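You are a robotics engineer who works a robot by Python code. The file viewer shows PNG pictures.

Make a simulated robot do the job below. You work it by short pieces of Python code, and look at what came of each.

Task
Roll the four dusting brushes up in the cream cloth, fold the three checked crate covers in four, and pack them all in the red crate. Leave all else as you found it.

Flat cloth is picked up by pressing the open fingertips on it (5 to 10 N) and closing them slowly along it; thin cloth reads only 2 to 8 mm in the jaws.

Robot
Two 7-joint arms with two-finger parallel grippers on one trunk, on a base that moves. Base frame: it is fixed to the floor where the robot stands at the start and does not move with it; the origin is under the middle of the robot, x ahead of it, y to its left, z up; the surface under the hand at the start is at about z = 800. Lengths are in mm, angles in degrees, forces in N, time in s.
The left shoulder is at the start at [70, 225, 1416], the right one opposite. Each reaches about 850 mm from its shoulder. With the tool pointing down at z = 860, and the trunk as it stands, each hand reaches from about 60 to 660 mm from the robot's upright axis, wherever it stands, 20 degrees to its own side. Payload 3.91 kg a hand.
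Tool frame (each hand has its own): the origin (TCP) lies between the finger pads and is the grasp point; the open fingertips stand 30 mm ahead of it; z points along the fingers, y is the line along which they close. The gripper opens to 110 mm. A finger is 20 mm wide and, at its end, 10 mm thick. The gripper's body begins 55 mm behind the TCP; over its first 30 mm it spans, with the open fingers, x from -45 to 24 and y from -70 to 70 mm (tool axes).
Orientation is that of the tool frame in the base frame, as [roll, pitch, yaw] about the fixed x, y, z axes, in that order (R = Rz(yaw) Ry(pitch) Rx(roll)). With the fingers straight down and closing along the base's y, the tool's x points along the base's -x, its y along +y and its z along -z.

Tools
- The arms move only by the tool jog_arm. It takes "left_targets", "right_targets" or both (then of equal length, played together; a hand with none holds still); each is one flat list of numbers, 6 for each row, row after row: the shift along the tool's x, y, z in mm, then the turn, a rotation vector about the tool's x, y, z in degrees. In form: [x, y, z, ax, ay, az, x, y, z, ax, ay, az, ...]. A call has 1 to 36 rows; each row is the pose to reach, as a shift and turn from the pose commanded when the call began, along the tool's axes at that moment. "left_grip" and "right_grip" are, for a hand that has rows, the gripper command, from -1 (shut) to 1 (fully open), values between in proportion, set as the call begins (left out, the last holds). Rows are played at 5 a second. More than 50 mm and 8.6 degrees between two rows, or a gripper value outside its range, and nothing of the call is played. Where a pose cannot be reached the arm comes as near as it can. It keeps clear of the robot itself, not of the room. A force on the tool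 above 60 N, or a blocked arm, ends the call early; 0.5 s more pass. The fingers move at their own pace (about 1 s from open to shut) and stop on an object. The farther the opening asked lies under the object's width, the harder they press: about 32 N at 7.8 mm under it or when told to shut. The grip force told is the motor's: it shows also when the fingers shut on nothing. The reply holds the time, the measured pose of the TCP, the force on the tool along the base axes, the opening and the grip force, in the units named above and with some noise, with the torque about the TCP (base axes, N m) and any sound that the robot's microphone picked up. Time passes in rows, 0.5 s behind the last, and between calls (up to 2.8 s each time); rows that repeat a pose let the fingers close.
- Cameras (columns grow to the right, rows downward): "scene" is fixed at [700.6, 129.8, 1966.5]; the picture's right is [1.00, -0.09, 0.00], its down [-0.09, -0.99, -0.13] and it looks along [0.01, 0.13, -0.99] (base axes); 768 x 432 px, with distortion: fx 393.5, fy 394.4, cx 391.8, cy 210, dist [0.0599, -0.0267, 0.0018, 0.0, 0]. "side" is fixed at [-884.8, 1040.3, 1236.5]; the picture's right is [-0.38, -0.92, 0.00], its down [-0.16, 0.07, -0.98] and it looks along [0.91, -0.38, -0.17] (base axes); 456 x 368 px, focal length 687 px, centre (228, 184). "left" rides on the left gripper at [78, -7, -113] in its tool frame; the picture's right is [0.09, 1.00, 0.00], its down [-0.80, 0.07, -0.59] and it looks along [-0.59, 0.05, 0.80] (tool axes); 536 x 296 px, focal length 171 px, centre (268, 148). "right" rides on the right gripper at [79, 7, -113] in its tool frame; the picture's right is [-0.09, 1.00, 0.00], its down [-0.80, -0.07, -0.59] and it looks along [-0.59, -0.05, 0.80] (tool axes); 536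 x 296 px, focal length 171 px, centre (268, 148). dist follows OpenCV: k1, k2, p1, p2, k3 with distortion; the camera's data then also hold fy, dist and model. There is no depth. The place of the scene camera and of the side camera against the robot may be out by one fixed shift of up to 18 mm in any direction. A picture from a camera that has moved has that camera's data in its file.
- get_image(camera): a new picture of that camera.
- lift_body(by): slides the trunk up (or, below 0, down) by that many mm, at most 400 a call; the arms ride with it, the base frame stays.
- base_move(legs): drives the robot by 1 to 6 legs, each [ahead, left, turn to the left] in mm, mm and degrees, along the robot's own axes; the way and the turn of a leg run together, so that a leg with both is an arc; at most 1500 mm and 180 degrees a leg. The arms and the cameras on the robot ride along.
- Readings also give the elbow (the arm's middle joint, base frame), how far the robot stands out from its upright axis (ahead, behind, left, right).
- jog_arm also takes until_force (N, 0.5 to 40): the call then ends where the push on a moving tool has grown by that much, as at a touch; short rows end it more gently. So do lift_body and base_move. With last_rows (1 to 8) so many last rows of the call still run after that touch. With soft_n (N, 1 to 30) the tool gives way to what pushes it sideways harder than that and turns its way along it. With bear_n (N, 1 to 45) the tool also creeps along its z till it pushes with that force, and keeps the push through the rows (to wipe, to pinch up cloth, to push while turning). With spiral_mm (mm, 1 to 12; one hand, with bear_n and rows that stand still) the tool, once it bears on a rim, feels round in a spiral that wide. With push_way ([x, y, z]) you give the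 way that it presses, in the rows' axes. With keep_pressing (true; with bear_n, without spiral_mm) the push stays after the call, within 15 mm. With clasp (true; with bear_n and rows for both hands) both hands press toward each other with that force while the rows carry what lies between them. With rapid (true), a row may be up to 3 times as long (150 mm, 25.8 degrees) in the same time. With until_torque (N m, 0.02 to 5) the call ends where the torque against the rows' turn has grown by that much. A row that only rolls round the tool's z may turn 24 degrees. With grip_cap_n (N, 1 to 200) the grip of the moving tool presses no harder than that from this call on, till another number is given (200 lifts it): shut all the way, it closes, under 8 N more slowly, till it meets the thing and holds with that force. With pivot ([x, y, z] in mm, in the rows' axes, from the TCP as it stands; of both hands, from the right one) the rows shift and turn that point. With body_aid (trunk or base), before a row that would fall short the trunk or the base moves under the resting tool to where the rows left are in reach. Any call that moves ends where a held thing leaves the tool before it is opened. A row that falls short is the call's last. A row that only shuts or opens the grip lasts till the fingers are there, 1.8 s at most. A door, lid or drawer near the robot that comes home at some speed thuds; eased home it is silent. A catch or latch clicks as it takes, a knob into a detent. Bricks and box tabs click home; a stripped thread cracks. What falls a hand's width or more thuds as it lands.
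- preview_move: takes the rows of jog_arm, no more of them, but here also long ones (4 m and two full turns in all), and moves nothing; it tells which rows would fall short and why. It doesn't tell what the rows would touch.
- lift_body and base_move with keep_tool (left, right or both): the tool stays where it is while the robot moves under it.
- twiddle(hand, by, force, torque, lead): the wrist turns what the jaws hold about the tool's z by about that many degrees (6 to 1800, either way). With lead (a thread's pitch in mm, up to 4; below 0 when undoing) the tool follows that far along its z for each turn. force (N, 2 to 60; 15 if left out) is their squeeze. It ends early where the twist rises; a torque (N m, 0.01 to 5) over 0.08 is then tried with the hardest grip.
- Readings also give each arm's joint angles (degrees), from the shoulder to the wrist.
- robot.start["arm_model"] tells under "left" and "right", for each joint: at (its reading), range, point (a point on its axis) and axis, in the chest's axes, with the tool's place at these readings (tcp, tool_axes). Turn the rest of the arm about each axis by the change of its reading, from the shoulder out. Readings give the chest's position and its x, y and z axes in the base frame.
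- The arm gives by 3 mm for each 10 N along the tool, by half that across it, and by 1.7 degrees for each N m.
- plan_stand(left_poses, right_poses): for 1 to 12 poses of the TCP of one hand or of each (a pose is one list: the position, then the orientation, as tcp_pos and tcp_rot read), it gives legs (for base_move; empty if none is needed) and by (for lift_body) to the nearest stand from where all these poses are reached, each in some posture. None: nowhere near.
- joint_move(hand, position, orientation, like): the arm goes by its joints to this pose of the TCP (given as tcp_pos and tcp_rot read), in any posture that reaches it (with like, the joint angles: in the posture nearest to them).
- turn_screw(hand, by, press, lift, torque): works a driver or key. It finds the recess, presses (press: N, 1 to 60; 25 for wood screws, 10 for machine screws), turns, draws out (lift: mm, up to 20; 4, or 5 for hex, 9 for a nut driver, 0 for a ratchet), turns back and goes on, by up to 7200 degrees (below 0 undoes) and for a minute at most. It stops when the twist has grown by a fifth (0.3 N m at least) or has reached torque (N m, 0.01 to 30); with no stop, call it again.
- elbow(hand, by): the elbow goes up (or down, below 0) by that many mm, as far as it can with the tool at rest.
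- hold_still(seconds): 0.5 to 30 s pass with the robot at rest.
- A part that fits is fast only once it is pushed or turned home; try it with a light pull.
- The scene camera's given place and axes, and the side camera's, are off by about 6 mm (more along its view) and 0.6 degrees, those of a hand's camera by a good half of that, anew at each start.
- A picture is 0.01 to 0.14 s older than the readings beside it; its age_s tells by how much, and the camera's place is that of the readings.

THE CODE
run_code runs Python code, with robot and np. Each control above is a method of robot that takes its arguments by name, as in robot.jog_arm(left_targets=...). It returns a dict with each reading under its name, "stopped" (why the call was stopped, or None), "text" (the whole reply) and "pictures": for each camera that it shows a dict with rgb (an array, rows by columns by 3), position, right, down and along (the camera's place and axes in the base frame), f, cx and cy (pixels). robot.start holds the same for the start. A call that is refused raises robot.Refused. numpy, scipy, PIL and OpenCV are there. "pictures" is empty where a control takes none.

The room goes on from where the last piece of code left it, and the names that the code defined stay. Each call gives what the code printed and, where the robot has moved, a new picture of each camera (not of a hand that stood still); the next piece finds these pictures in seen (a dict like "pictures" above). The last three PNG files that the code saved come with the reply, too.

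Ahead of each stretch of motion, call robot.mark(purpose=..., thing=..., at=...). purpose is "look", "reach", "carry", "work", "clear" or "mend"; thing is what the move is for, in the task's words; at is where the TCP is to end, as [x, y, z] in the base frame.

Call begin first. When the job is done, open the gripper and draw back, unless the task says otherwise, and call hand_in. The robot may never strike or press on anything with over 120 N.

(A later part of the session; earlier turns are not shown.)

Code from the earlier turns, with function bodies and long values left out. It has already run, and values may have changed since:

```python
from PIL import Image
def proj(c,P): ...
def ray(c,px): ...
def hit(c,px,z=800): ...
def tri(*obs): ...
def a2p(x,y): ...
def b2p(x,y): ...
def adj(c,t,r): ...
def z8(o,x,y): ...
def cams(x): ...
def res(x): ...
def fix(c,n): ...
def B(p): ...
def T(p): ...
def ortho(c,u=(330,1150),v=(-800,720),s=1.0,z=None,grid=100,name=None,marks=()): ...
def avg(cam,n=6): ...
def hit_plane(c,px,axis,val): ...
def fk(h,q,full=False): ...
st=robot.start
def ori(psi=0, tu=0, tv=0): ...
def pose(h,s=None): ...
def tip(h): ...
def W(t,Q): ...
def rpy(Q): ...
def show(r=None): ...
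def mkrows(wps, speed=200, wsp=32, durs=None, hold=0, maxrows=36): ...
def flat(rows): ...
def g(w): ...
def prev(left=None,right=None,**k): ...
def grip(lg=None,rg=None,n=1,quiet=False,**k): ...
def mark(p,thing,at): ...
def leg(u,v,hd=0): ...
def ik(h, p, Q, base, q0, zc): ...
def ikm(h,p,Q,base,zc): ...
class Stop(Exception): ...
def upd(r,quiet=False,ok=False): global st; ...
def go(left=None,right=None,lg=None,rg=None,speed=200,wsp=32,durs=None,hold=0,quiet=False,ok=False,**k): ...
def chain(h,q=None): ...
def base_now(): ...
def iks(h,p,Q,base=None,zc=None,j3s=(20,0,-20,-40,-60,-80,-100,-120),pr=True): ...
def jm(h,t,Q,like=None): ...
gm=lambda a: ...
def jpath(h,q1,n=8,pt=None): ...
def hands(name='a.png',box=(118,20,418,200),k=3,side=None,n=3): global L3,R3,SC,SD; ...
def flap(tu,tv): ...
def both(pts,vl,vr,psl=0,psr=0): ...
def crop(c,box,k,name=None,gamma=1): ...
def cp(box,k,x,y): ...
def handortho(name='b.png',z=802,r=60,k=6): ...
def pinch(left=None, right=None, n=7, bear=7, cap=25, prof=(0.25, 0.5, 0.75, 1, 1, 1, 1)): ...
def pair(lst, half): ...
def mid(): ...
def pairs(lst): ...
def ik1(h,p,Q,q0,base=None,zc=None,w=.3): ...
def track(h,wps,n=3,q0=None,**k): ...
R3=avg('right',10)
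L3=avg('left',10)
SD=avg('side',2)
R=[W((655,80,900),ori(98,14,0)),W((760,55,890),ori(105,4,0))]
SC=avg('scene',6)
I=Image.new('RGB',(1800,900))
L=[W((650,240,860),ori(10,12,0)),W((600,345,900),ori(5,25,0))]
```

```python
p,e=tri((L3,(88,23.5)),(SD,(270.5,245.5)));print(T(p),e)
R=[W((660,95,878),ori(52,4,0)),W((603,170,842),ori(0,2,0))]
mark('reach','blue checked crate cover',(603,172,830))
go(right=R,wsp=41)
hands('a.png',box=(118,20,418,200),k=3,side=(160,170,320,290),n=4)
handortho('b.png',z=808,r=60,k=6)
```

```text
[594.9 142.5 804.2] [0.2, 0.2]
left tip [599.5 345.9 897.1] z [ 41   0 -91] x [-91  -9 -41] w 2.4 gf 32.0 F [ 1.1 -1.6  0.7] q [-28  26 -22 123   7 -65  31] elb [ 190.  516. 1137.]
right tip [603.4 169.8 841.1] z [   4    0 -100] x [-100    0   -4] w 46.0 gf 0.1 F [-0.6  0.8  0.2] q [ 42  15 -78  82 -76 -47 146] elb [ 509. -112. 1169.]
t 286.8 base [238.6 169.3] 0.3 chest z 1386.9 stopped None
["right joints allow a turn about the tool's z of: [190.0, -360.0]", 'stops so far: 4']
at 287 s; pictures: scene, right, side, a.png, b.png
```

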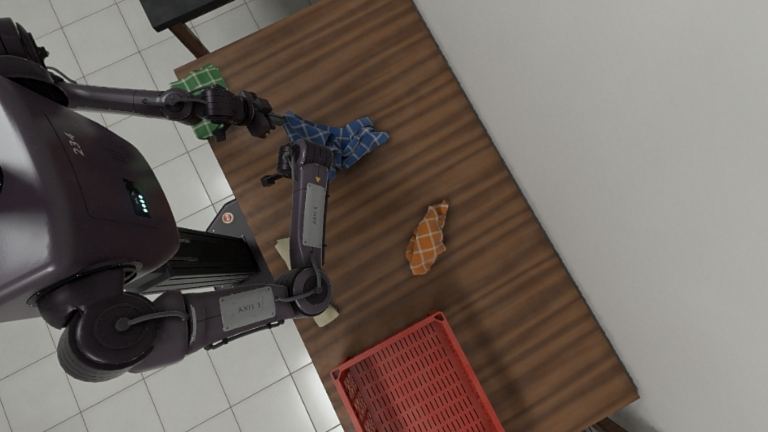

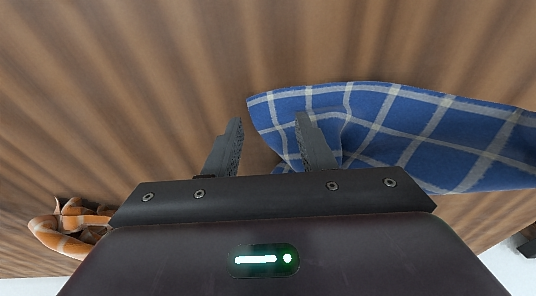

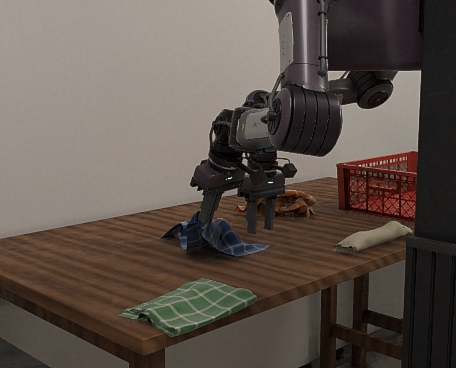

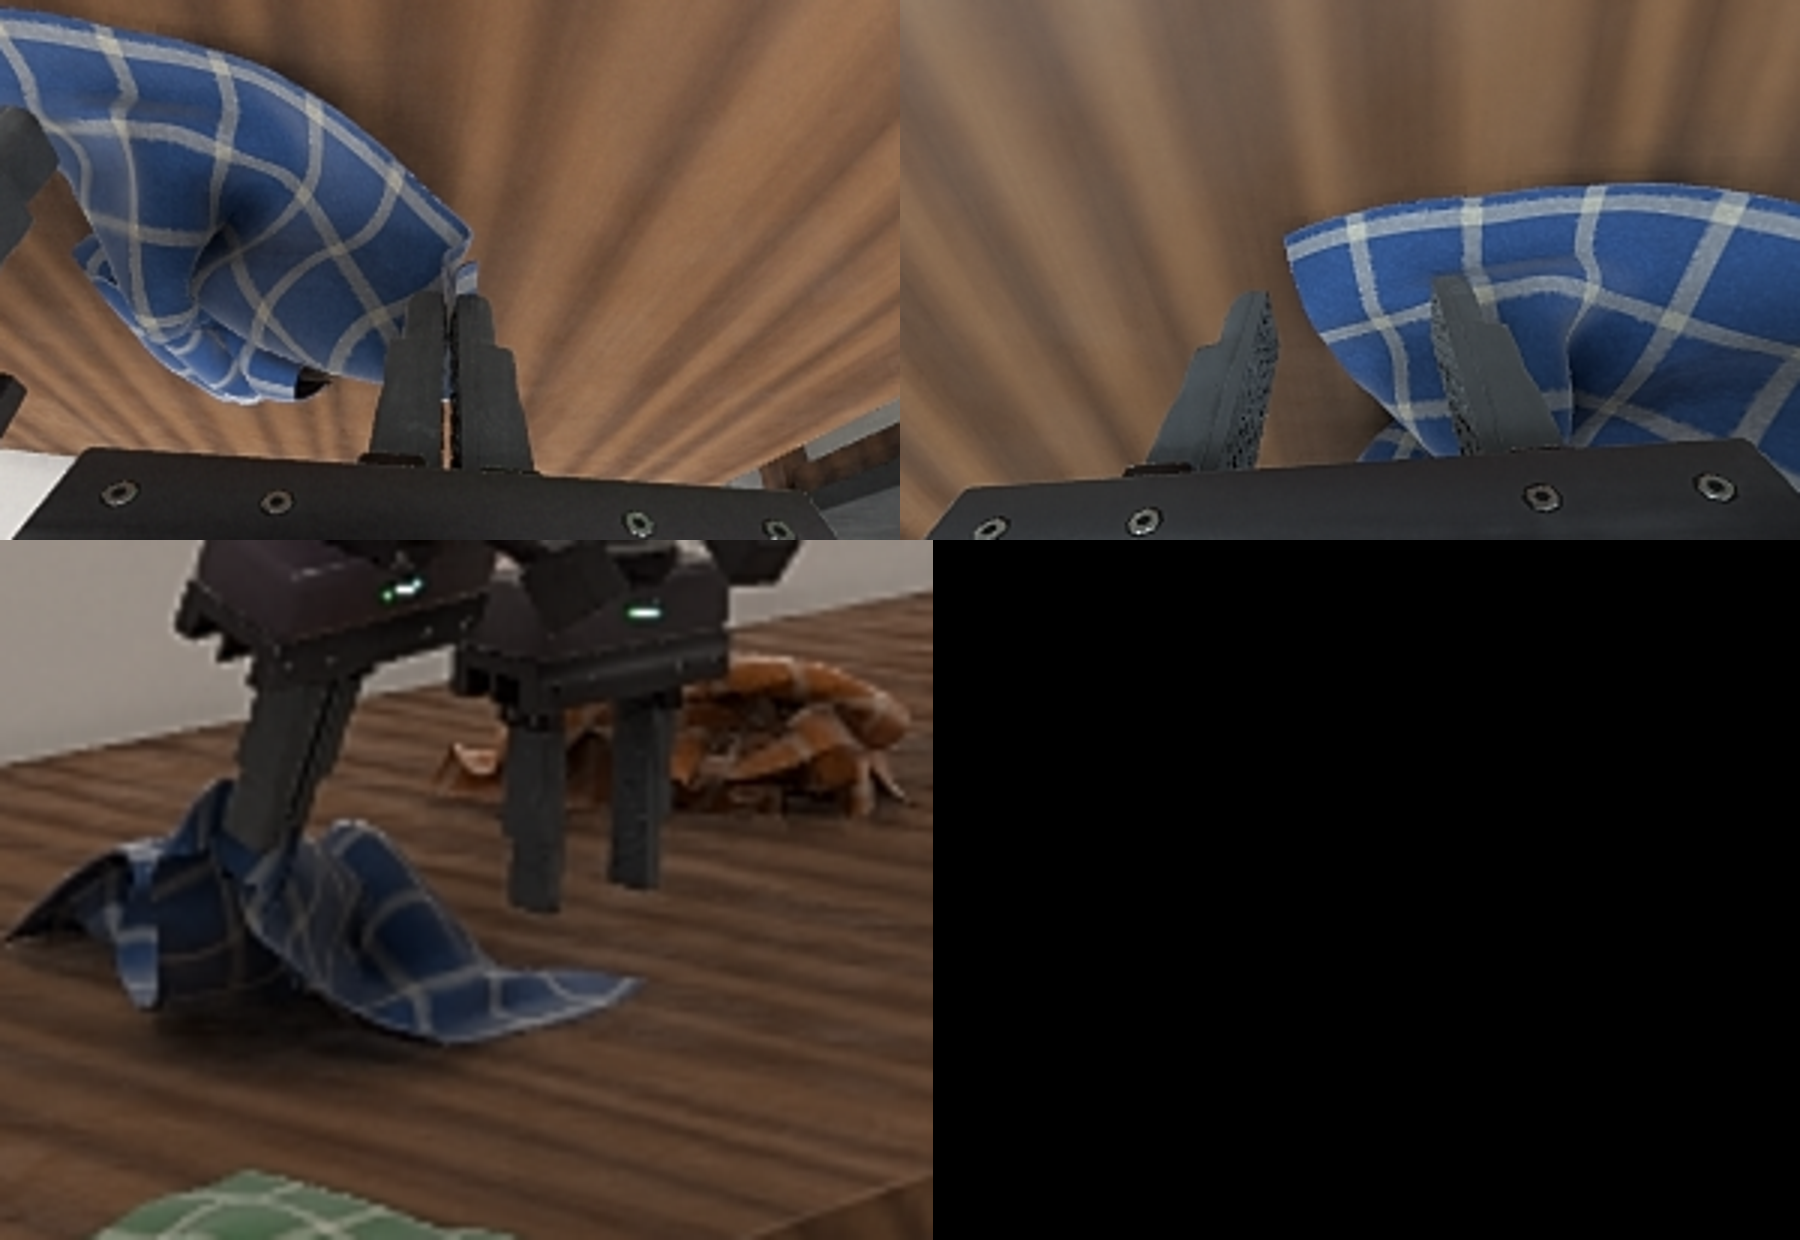

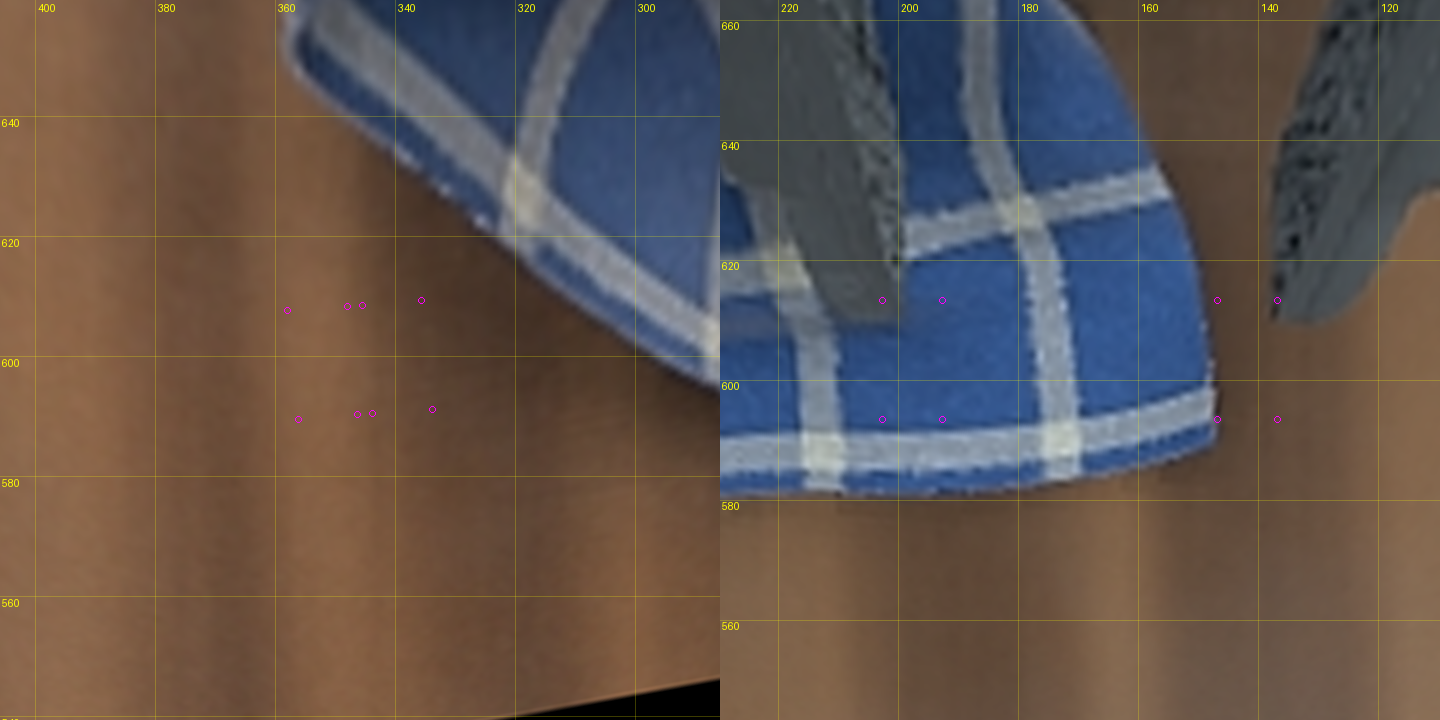

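```python
go(right=[W((601,178,820),ori(-3,0,0)),W((601,178,799.3),ori(-3,0,0))],speed=[90,45],quiet=True)
pinch(right=(1,21),cap=200,prof=(.25,.5,.75,1,1,1,1,1))
assert 1.2<st['right_grip_width']<9
L=[W((630,345,915),ori(2,25,0)),W((760,342,1080),ori(0,42,0)),W((950,342,1225),ori(0,48,0))]
R=[W((630,165,900),ori(0,16,0)),W((760,149,1080),ori(0,38,0)),W((950,148,1225),ori(0,48,0))]
track('left',L,1);track('right',R,1)
r=prev(L,R)
```

```text
left tip [599.1 346.2 897.1] z [ 41   0 -91] x [-91  -9 -41] w 2.4 gf 32.3 F [ 0.6 -1.9  1.1] q [-28  25 -22 123   7 -65  31] elb [ 191.  516. 1137.]
right tip [602.5 200.5 802. ] z [   0    1 -100] x [-100    5    0] w 2.6 gf 9.4 F [-0.8 -1.3  6.6] q [ 40   8 -79  69 -69 -46 140] elb [ 505.  -76. 1160.]
t 289.9 base [238.5 169.4] 0.3 chest z 1386.9 stopped None
["right joints allow a turn about the tool's z of: [160.0, -360.0]", 'stops so far: 4']
l [-24  21 -18 122   1 -69  28] 0.0 [ 209.  493. 1122.]
l [ -4  16 -15 126  -2 -78  23] 0.0 [ 309.  469. 1097.]
l [ 37   2  -8  94  -7 -82  16] 0.0 [ 503.  404. 1160.]
r [ 44  18 -77  95 -81 -59 155] 0.0 [ 515. -129. 1179.]
r [ 79  21 -90 105 -83 -48 171] 3.4 [ 593. -144. 1335.]
r [ 95  15 -88  74 -67 -36 141] 0.0 [ 603. -115. 1413.]
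16 rows: every row is in reach
at 290 s; pictures: scene, right, side
```

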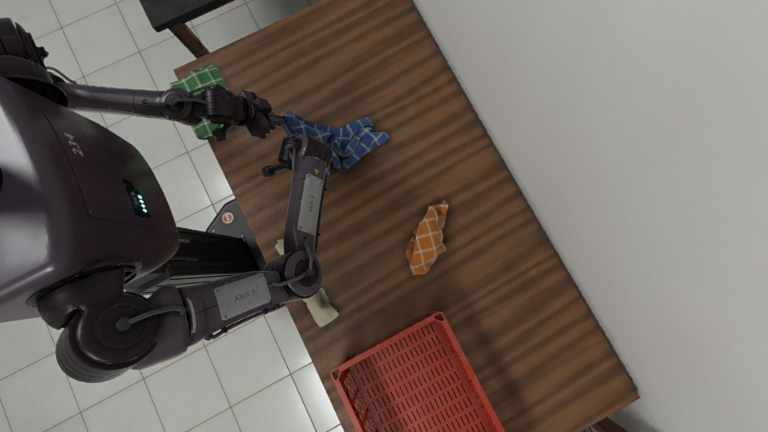

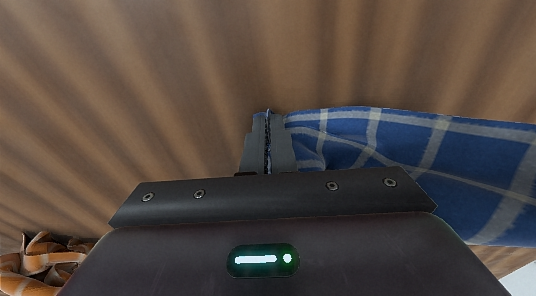

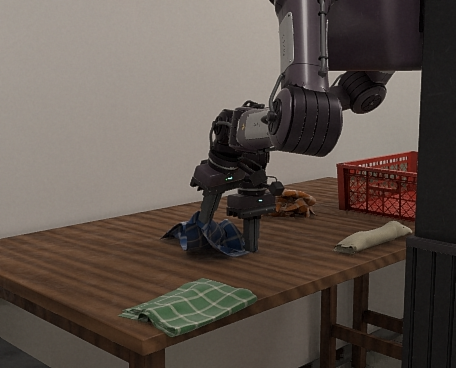

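```python
mark('work','blue checked crate cover',(928,342,1245))
go(L,R,speed=200)
SD=avg('side',2);SC=avg('scene',2)
crop(SD,(60,20,330,300),4,'a.png',gamma=.7)
```

```text
left tip [ 949.9  342.4 1225.7] z [ 74   0 -67] x [-67   0 -74] w 2.4 gf 32.0 F [ 2.3 -0.6 -3.5] q [ 36   3 -10  95  -5 -83  15] elb [ 500.  407. 1158.]
right tip [ 949.6  148.9 1222.4] z [ 74  -1 -67] x [-67   0 -74] w 2.6 gf 9.6 F [ 0.7  0.5 -0.1] q [ 48   3 -33  85 -18 -84  50] elb [ 545.  -59. 1201.]
t 295.8 base [238.5 169.4] 0.3 chest z 1387.4 stopped None
["left joints allow a turn about the tool's z of: [330.0, -150.0]", "right joints allow a turn about the tool's z of: [180.0, -350.0]", 'stops so far: 4']
at 296 s; pictures: scene, right, left, side, a.png
```

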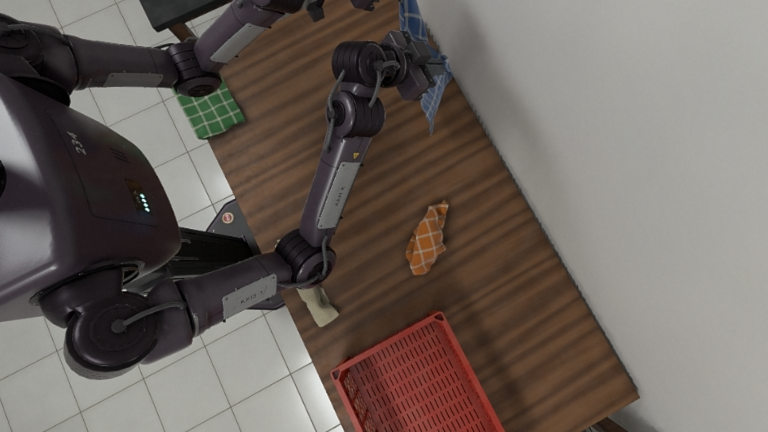

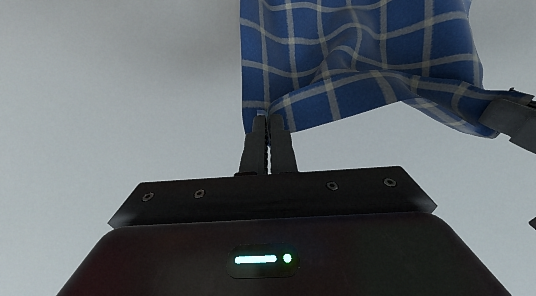

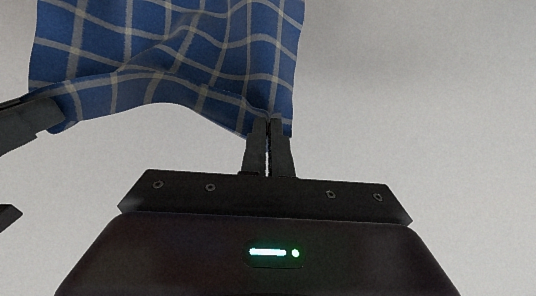

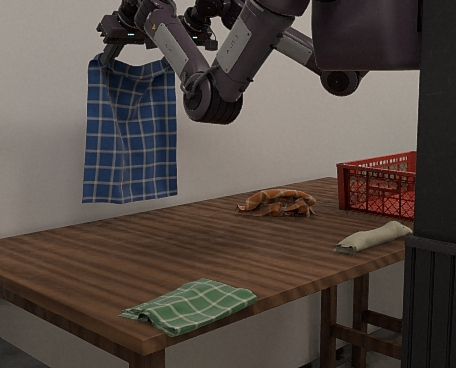

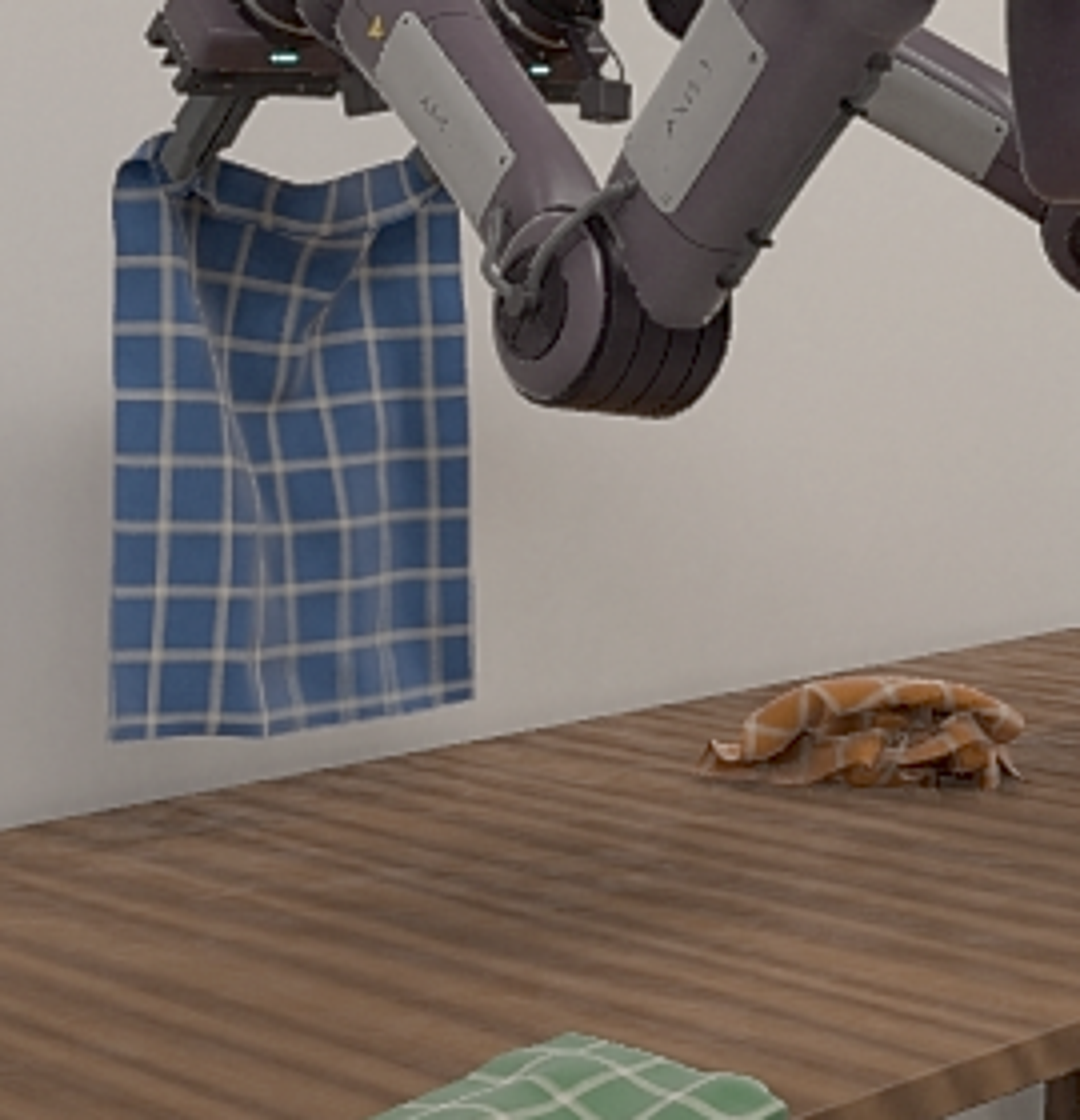

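```python
SC=avg('scene',3)
for px in ((87.3,205),(178.3,194.5),(88.5,65),(175,65)):
    print(hit_plane(SD,px,0,985).round(),hit_plane(SD,px,0,960).round())
p,e=tri((SD,(178.3,194.5)),(SC,(430,135)));print(T(p),e)
```

```text
[985. 380. 877.] [960. 396. 883.]
[985.  88. 864.] [960. 110. 870.]
[ 985.  363. 1216.] [ 960.  379. 1216.]
[ 985.   94. 1215.] [ 960.  115. 1215.]
[948.8 123.  874.6] [3.3, 3.3]
at 299 s; pictures: none, as the robot has not moved
```

```python
L,R=both([(940,1162,47),(875,1110,45),(700,965,33),(570,855,18),(507,815,8)],347,143)
track('left',L,1);track('right',R,1)
mark('work','blue checked crate cover',(503,347,845))
go(L,R,rg=0,speed=[150,180,200,190,130])
hands('a.png',box=(68,0,468,296),k=2,side=(60,170,340,340),n=4)
ortho(SC,(450,980),(20,470),2,z=802,grid=50,name='b.png')
```

```text
l [ 29   4  -9  94  -5 -76  15] 0.0 [ 471.  412. 1137.]
l [ 15   7 -11 106  -4 -76  16] 0.0 [ 406.  427. 1106.]
l [-16  17 -16 121   3 -69  20] 0.0 [ 247.  477. 1106.]
l [-31  19 -18 117   4 -66  22] 0.0 [ 176.  483. 1134.]
l [-36  15 -16 114   0 -68  22] 0.0 [ 154.  466. 1140.]
r [ 44   7 -37  84 -15 -78  52] 0.0 [ 529.  -79. 1183.]
r [ 35  13 -43  96 -13 -80  57] 0.0 [ 491. -110. 1153.]
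r [ 19  27 -60 110  -5 -81  69] 0.0 [ 412. -175. 1130.]
r [  6  28 -64 107  -5 -78  72] 0.0 [ 350. -180. 1115.]
r [ -4  24 -57 104 -10 -78  70] 0.0 [ 300. -162. 1105.]
left tip [507.8 347.3 813.3] z [ 14   0 -99] x [-99   0 -14] w 2.4 gf 31.4 F [ 0.7 -1.2 -0.8] q [-35  17 -16 114  -2 -68  24] elb [ 156.  475. 1140.]
right tip [506.5 143.  815.2] z [ 14   0 -99] x [-99   0 -14] w 2.6 gf 9.8 F [1.1 1.5 0.9] q [ -4  24 -57 104 -12 -77  73] elb [ 303. -164. 1107.]
t 303.7 base [238.6 169.3] 0.3 chest z 1387.6 stopped None
["left joints allow a turn about the tool's z of: [330.0, -80.0]", "right joints allow a turn about the tool's z of: [190.0, -360.0]", 'stops so far: 4']
at 304 s; pictures: scene, right, left, side, a.png, b.png
```

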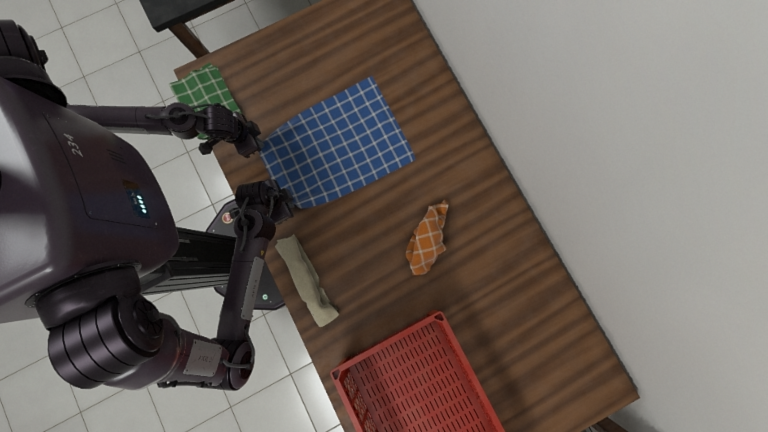

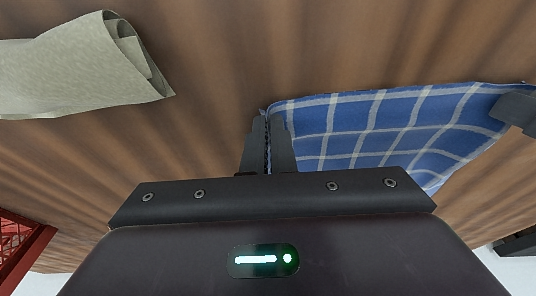

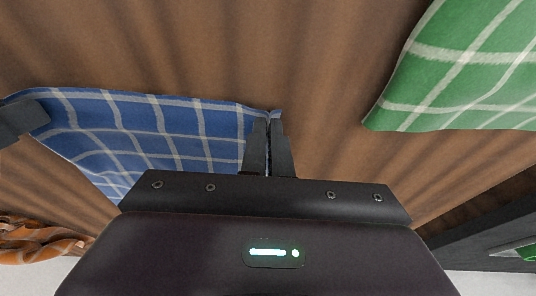

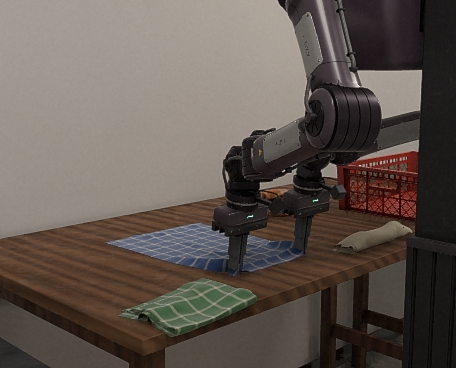

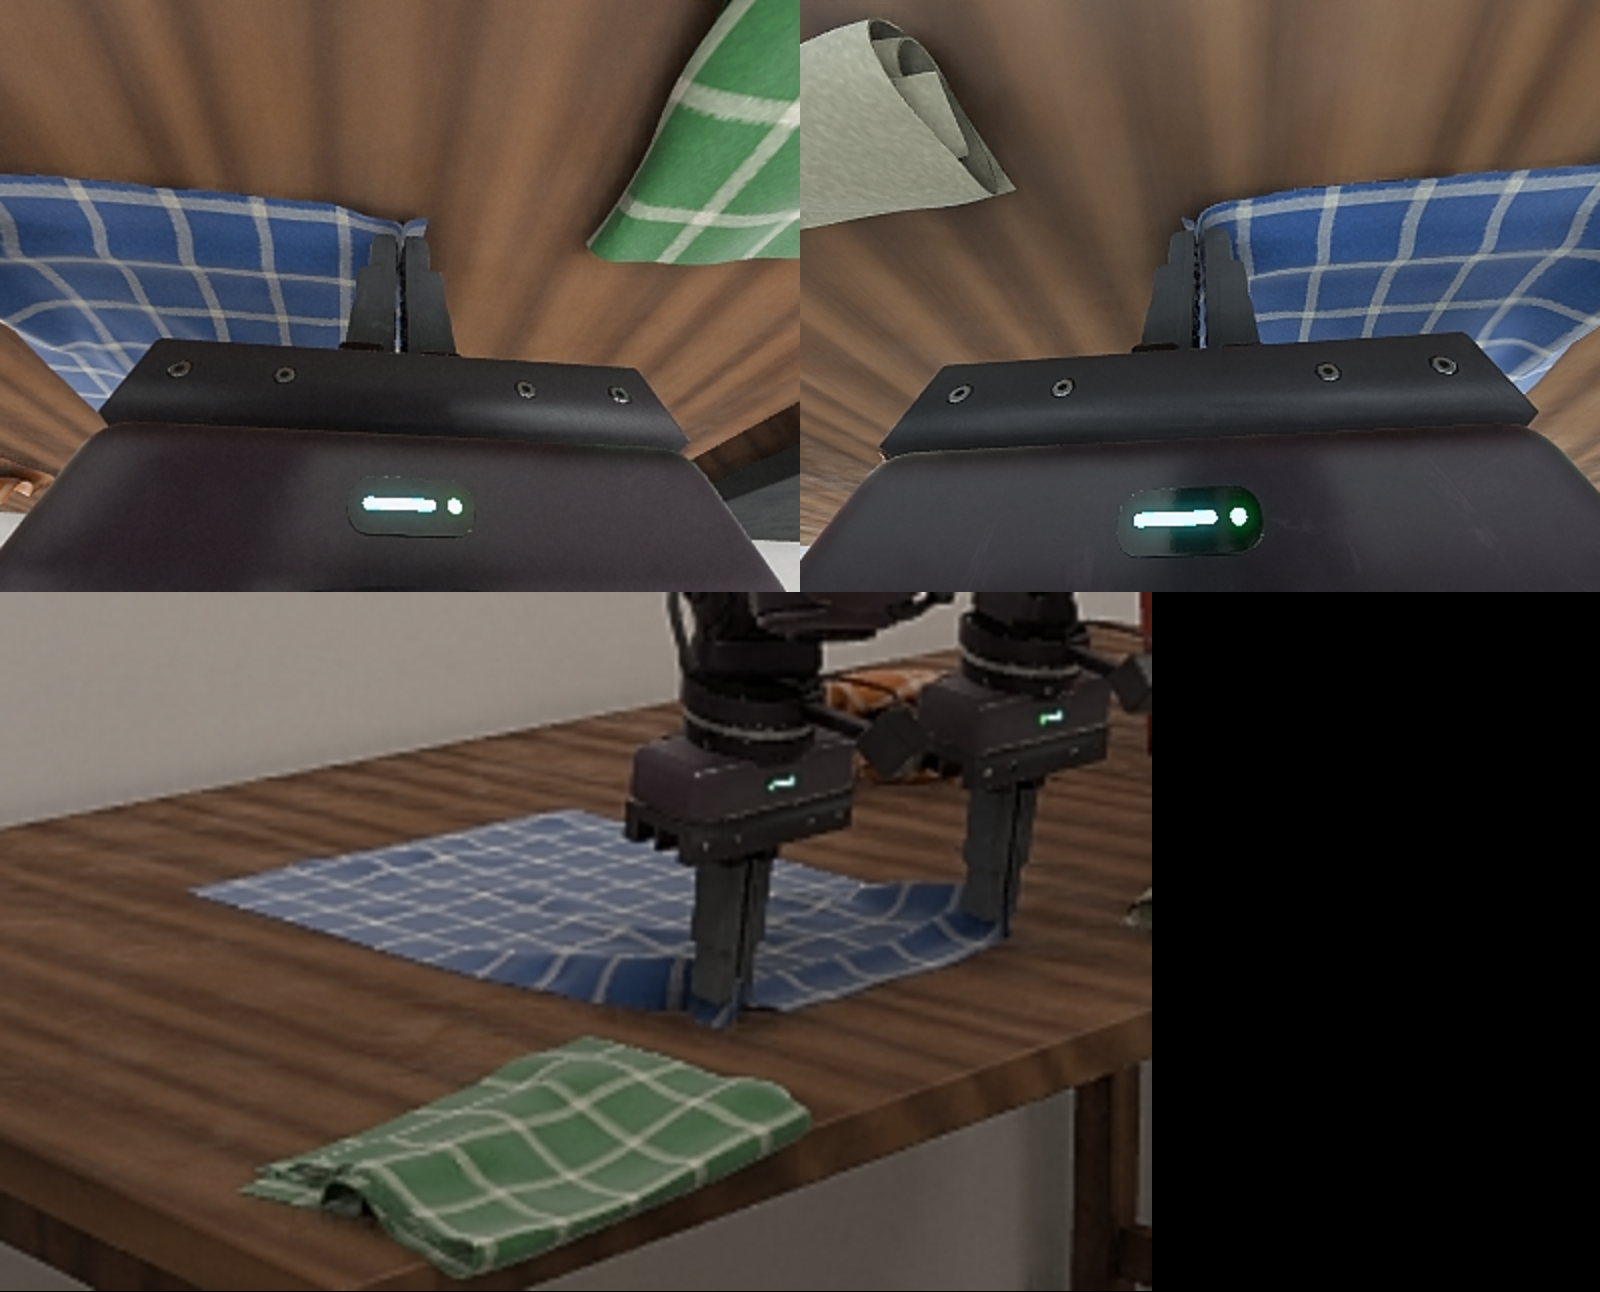

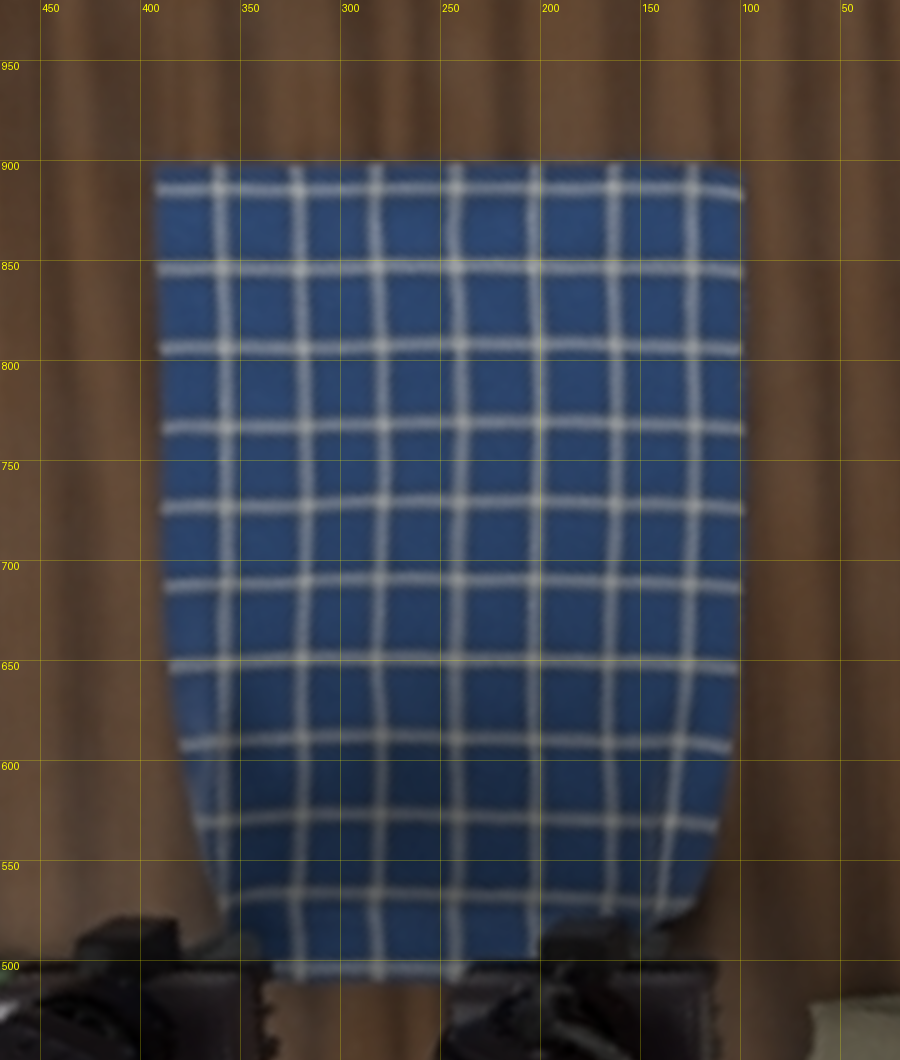

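```python
mark('reach','blue checked crate cover',(696,374,830))
L=[W((507,364,818),ori(0,8,0)),W((520,368,860),ori(-8,8,0)),W((696,374,836),ori(-90,2,0))]
R=[W((507,126,818),ori(0,8,0)),W((520,122,860),ori(8,8,0)),W((696,113,836),ori(90,2,0))]
go(L,R,lg=48,rg=48,durs=[.75,.45,2.1])
hands('a.png',box=(68,0,468,296),k=2,side=(60,170,340,340),n=4)
handortho('b.png',z=802,r=70,k=6)
```

```text
left tip [696.7 374.5 835.8] z [   3    0 -100] x [  0 100   0] w 48.2 gf 0.1 F [ 0.6 -2.6 -1.1] q [  6   5   0  82 -56 -84 -36] elb [ 358.  424. 1093.]
right tip [696.1 113.7 836.4] z [   3    0 -100] x [   0 -100    0] w 47.7 gf 0.0 F [-0.3  0.8  0.2] q [ 19   5 -27  71 -67 -77   1] elb [ 425.  -71. 1110.]
t 308.3 base [238.6 169.3] 0.3 chest z 1387.2 stopped None
["left joints allow a turn about the tool's z of: [190.0, -250.0]", "right joints allow a turn about the tool's z of: [230.0, -250.0]", 'stops so far: 4']
at 308 s; pictures: scene, right, left, side, a.png, b.png
```

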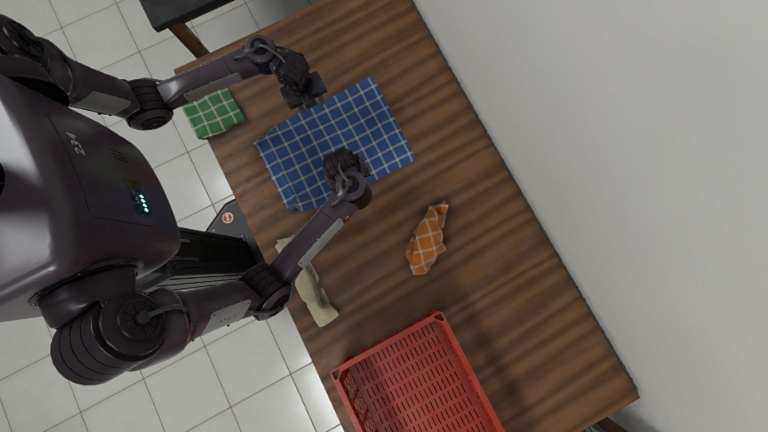

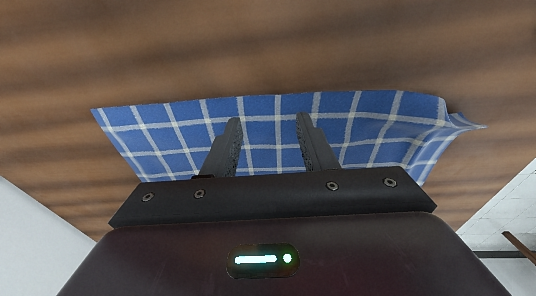

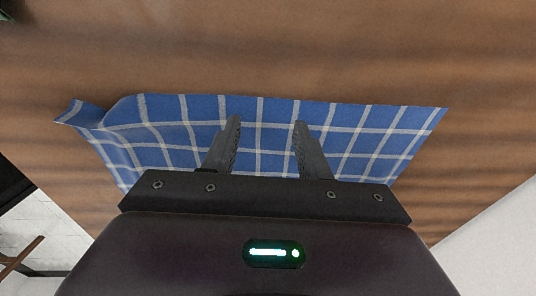

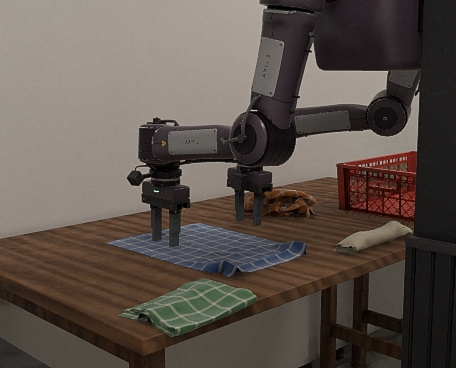

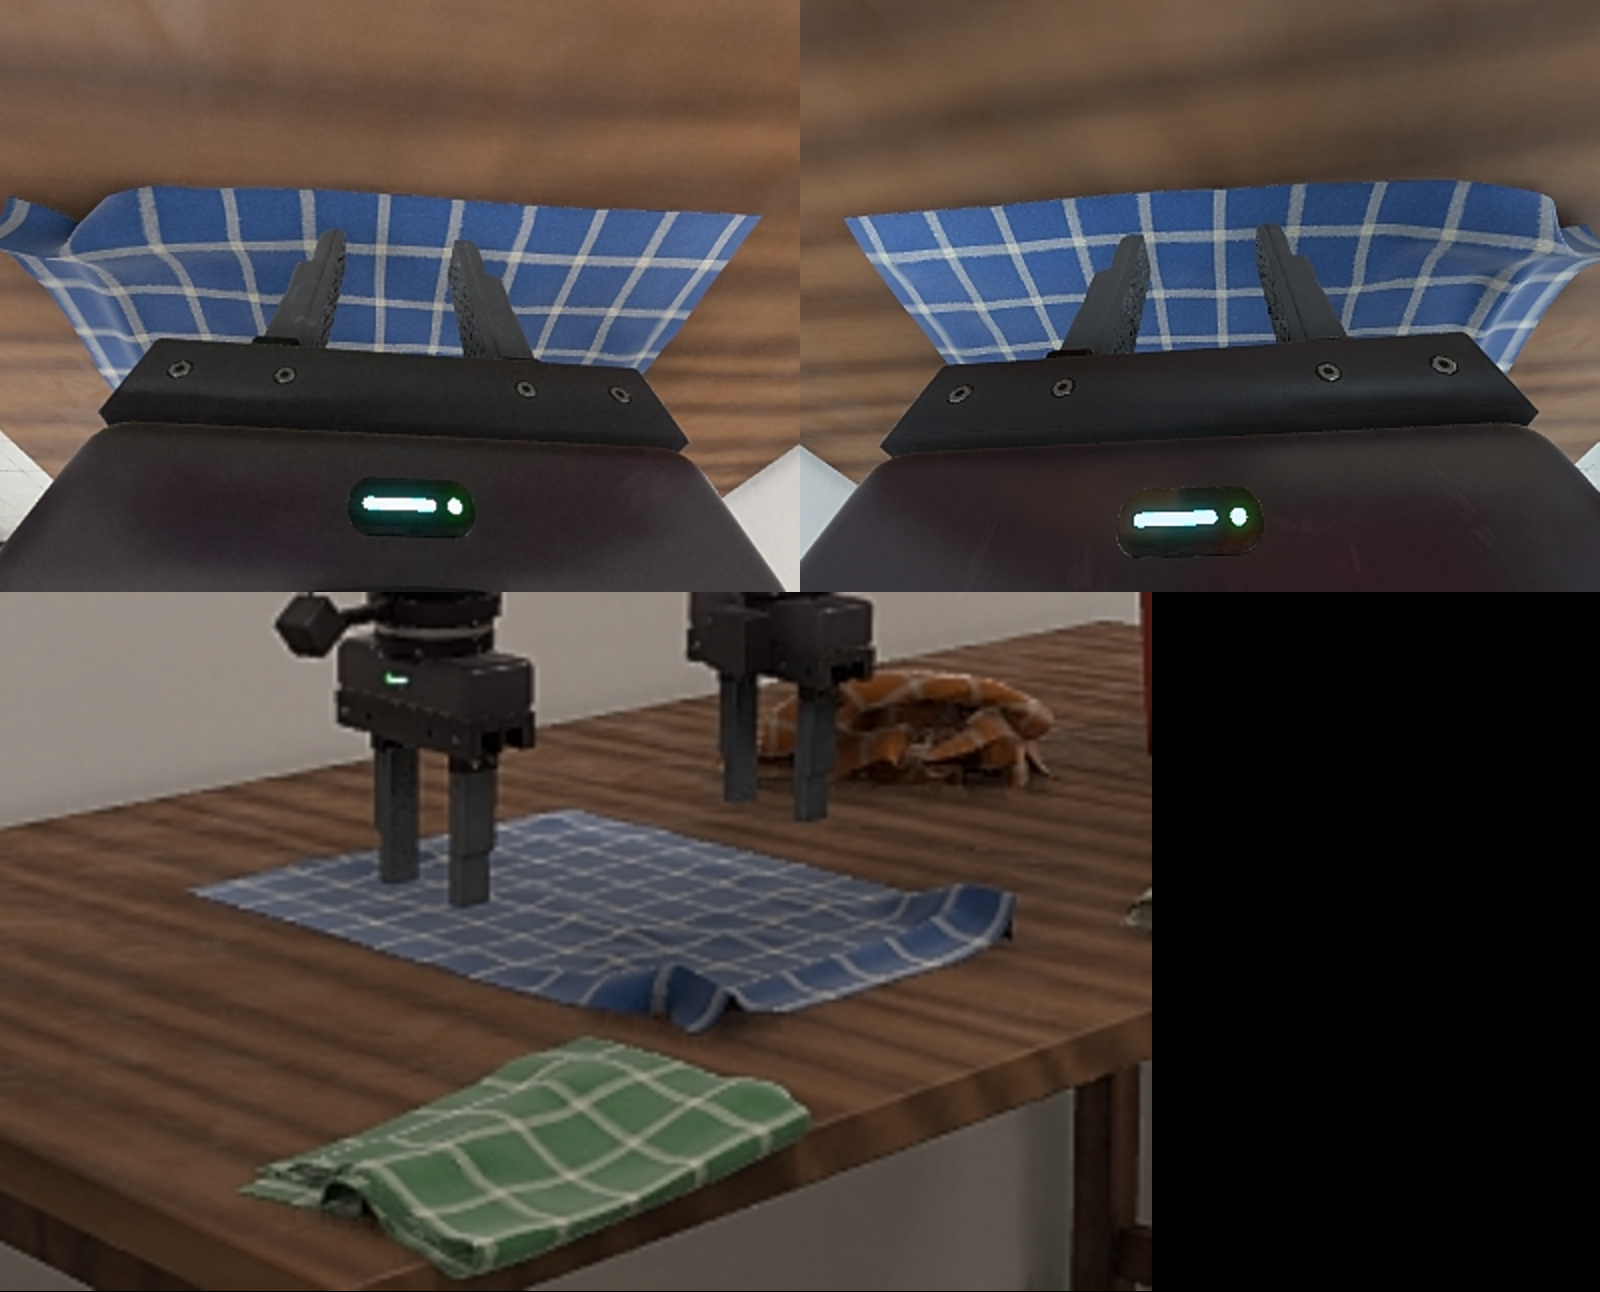

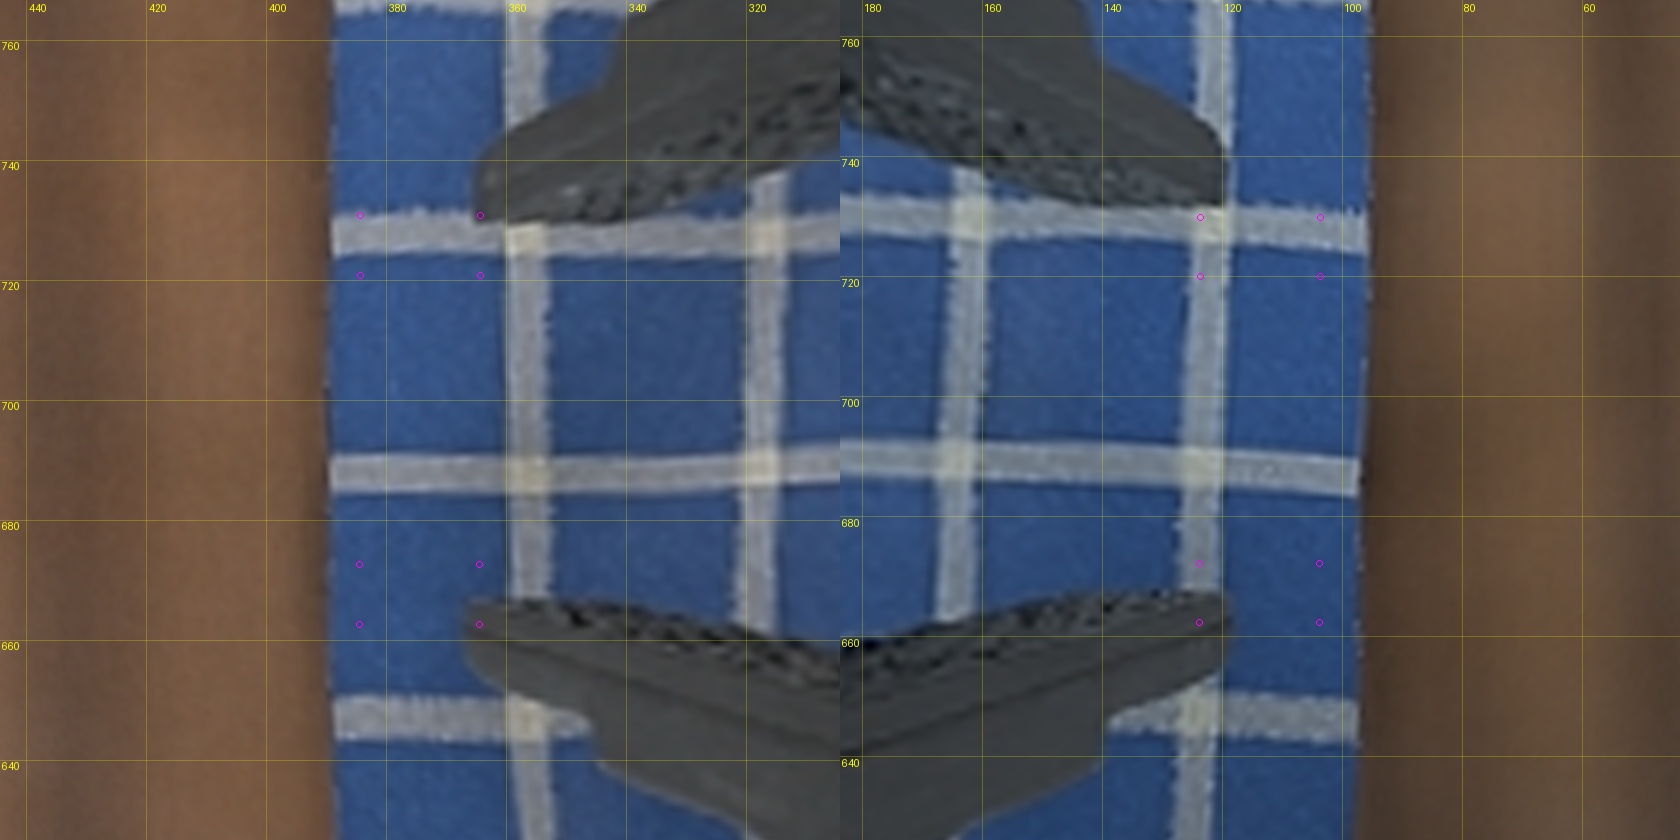

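```python
L=[W((697,375,818),ori(-90,0,0)),W((697,375,799.8),ori(-90,0,0))]
R=[W((697,112,818),ori(90,0,0)),W((697,112,799.3),ori(90,0,0))]
go(L,R,speed=[90,45],quiet=True)
pinch(left=(0,0),right=(0,0),cap=25)
L,R=both([(712,880,12),(800,1012,32),(752,978,32),(645,892,35),(546,820,40)],376,111,-90,90)
track('left',L,1);track('right',R,1)
r=prev(L,R)
```

```text
left tip [697.9 374.6 802.6] z [   1    0 -100] x [  0 100   0] w 2.4 gf 28.3 F [ 0.4 -2.2  6.5] q [  9   9  -6  74 -50 -77 -37] elb [ 370.  441. 1097.]
right tip [698.4 112.1 801.5] z [   0    0 -100] x [   1 -100    0] w 9.9 gf 22.7 F [-1.   1.2  6.9] q [ 22   6 -33  64 -58 -70  -4] elb [ 440.  -78. 1117.]
t 312.7 base [238.5 169.4] 0.3 chest z 1387.2 stopped None
["left joints allow a turn about the tool's z of: [230.0, -200.0]", "right joints allow a turn about the tool's z of: [180.0, -250.0]", 'stops so far: 4']
l [  2   9  -1  94 -54 -79 -34] 0.0 [ 337.  440. 1093.]
l [  8  13  -3 105 -50 -75 -34] 0.0 [ 370.  460. 1102.]
l [ -2  21  -8 112 -41 -70 -32] 0.0 [ 318.  501. 1108.]
l [-22  40 -27 117   6 -52 -48] 0.0 [ 235.  579. 1163.]
l [-35  38 -37 109  31 -29 -61] 0.0 [ 182.  570. 1180.]
r [ 17  10 -31  85 -62 -78   2] 0.0 [ 414.  -97. 1108.]
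r [ 27  15 -35  97 -57 -79   3] 0.0 [ 457. -124. 1134.]
r [ 24  23 -45 103 -49 -76   7] 0.0 [ 437. -163. 1136.]
r [ 43  37 -97 110 -12 -72  17] 0.0 [ 480. -222. 1202.]
r [  57   17 -141  103    9  -80   39] 0.0 [ 545. -131. 1215.]
17 rows: every row is in reach
at 313 s; pictures: scene, right, left, side
```

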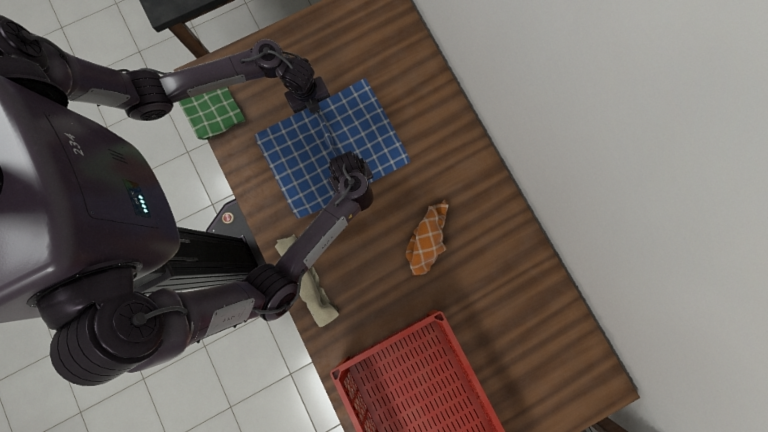

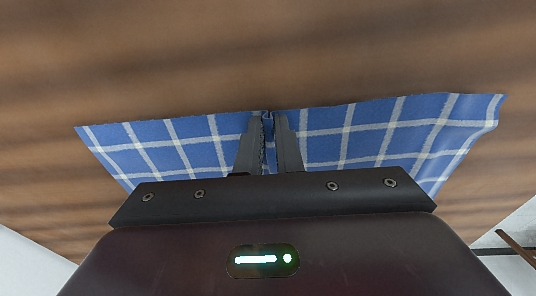

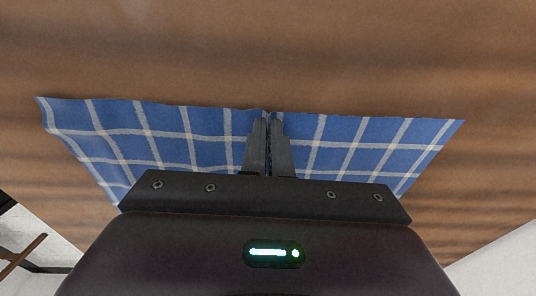

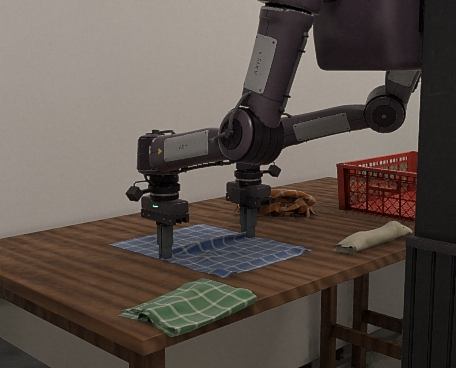

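```python
L,R=both([(699,815,1),(714,885,13),(800,1012,32)],376,111,-90,90)
mark('work','blue checked crate cover',(784,376,1037))
go(L,R,lg=0,rg=0,grip_cap_n=200,speed=[40,150,180])
hands('a.png',box=(168,20,368,170),k=4,side=(60,130,340,300),n=2)
```

```text
left tip [ 799.9  376.2 1009.6] z [ 53   0 -85] x [ -1 100   0] w 2.4 gf 28.5 F [ 4.4 -3.6 -2.6] q [  8  14  -4 106 -51 -76 -32] elb [ 369.  464. 1102.]
right tip [ 798.4  111.3 1009.8] z [ 53   0 -85] x [  -1 -100    0] w 9.9 gf 22.6 F [ 1.5  0.4 -1.1] q [ 26  16 -35  98 -57 -79   4] elb [ 454. -128. 1134.]
t 315.2 base [238.5 169.4] 0.3 chest z 1387.2 stopped None
["left joints allow a turn about the tool's z of: [200.0, -200.0]", "right joints allow a turn about the tool's z of: [270.0, -260.0]", 'stops so far: 4']
at 316 s; pictures: scene, right, left, side, a.png
```

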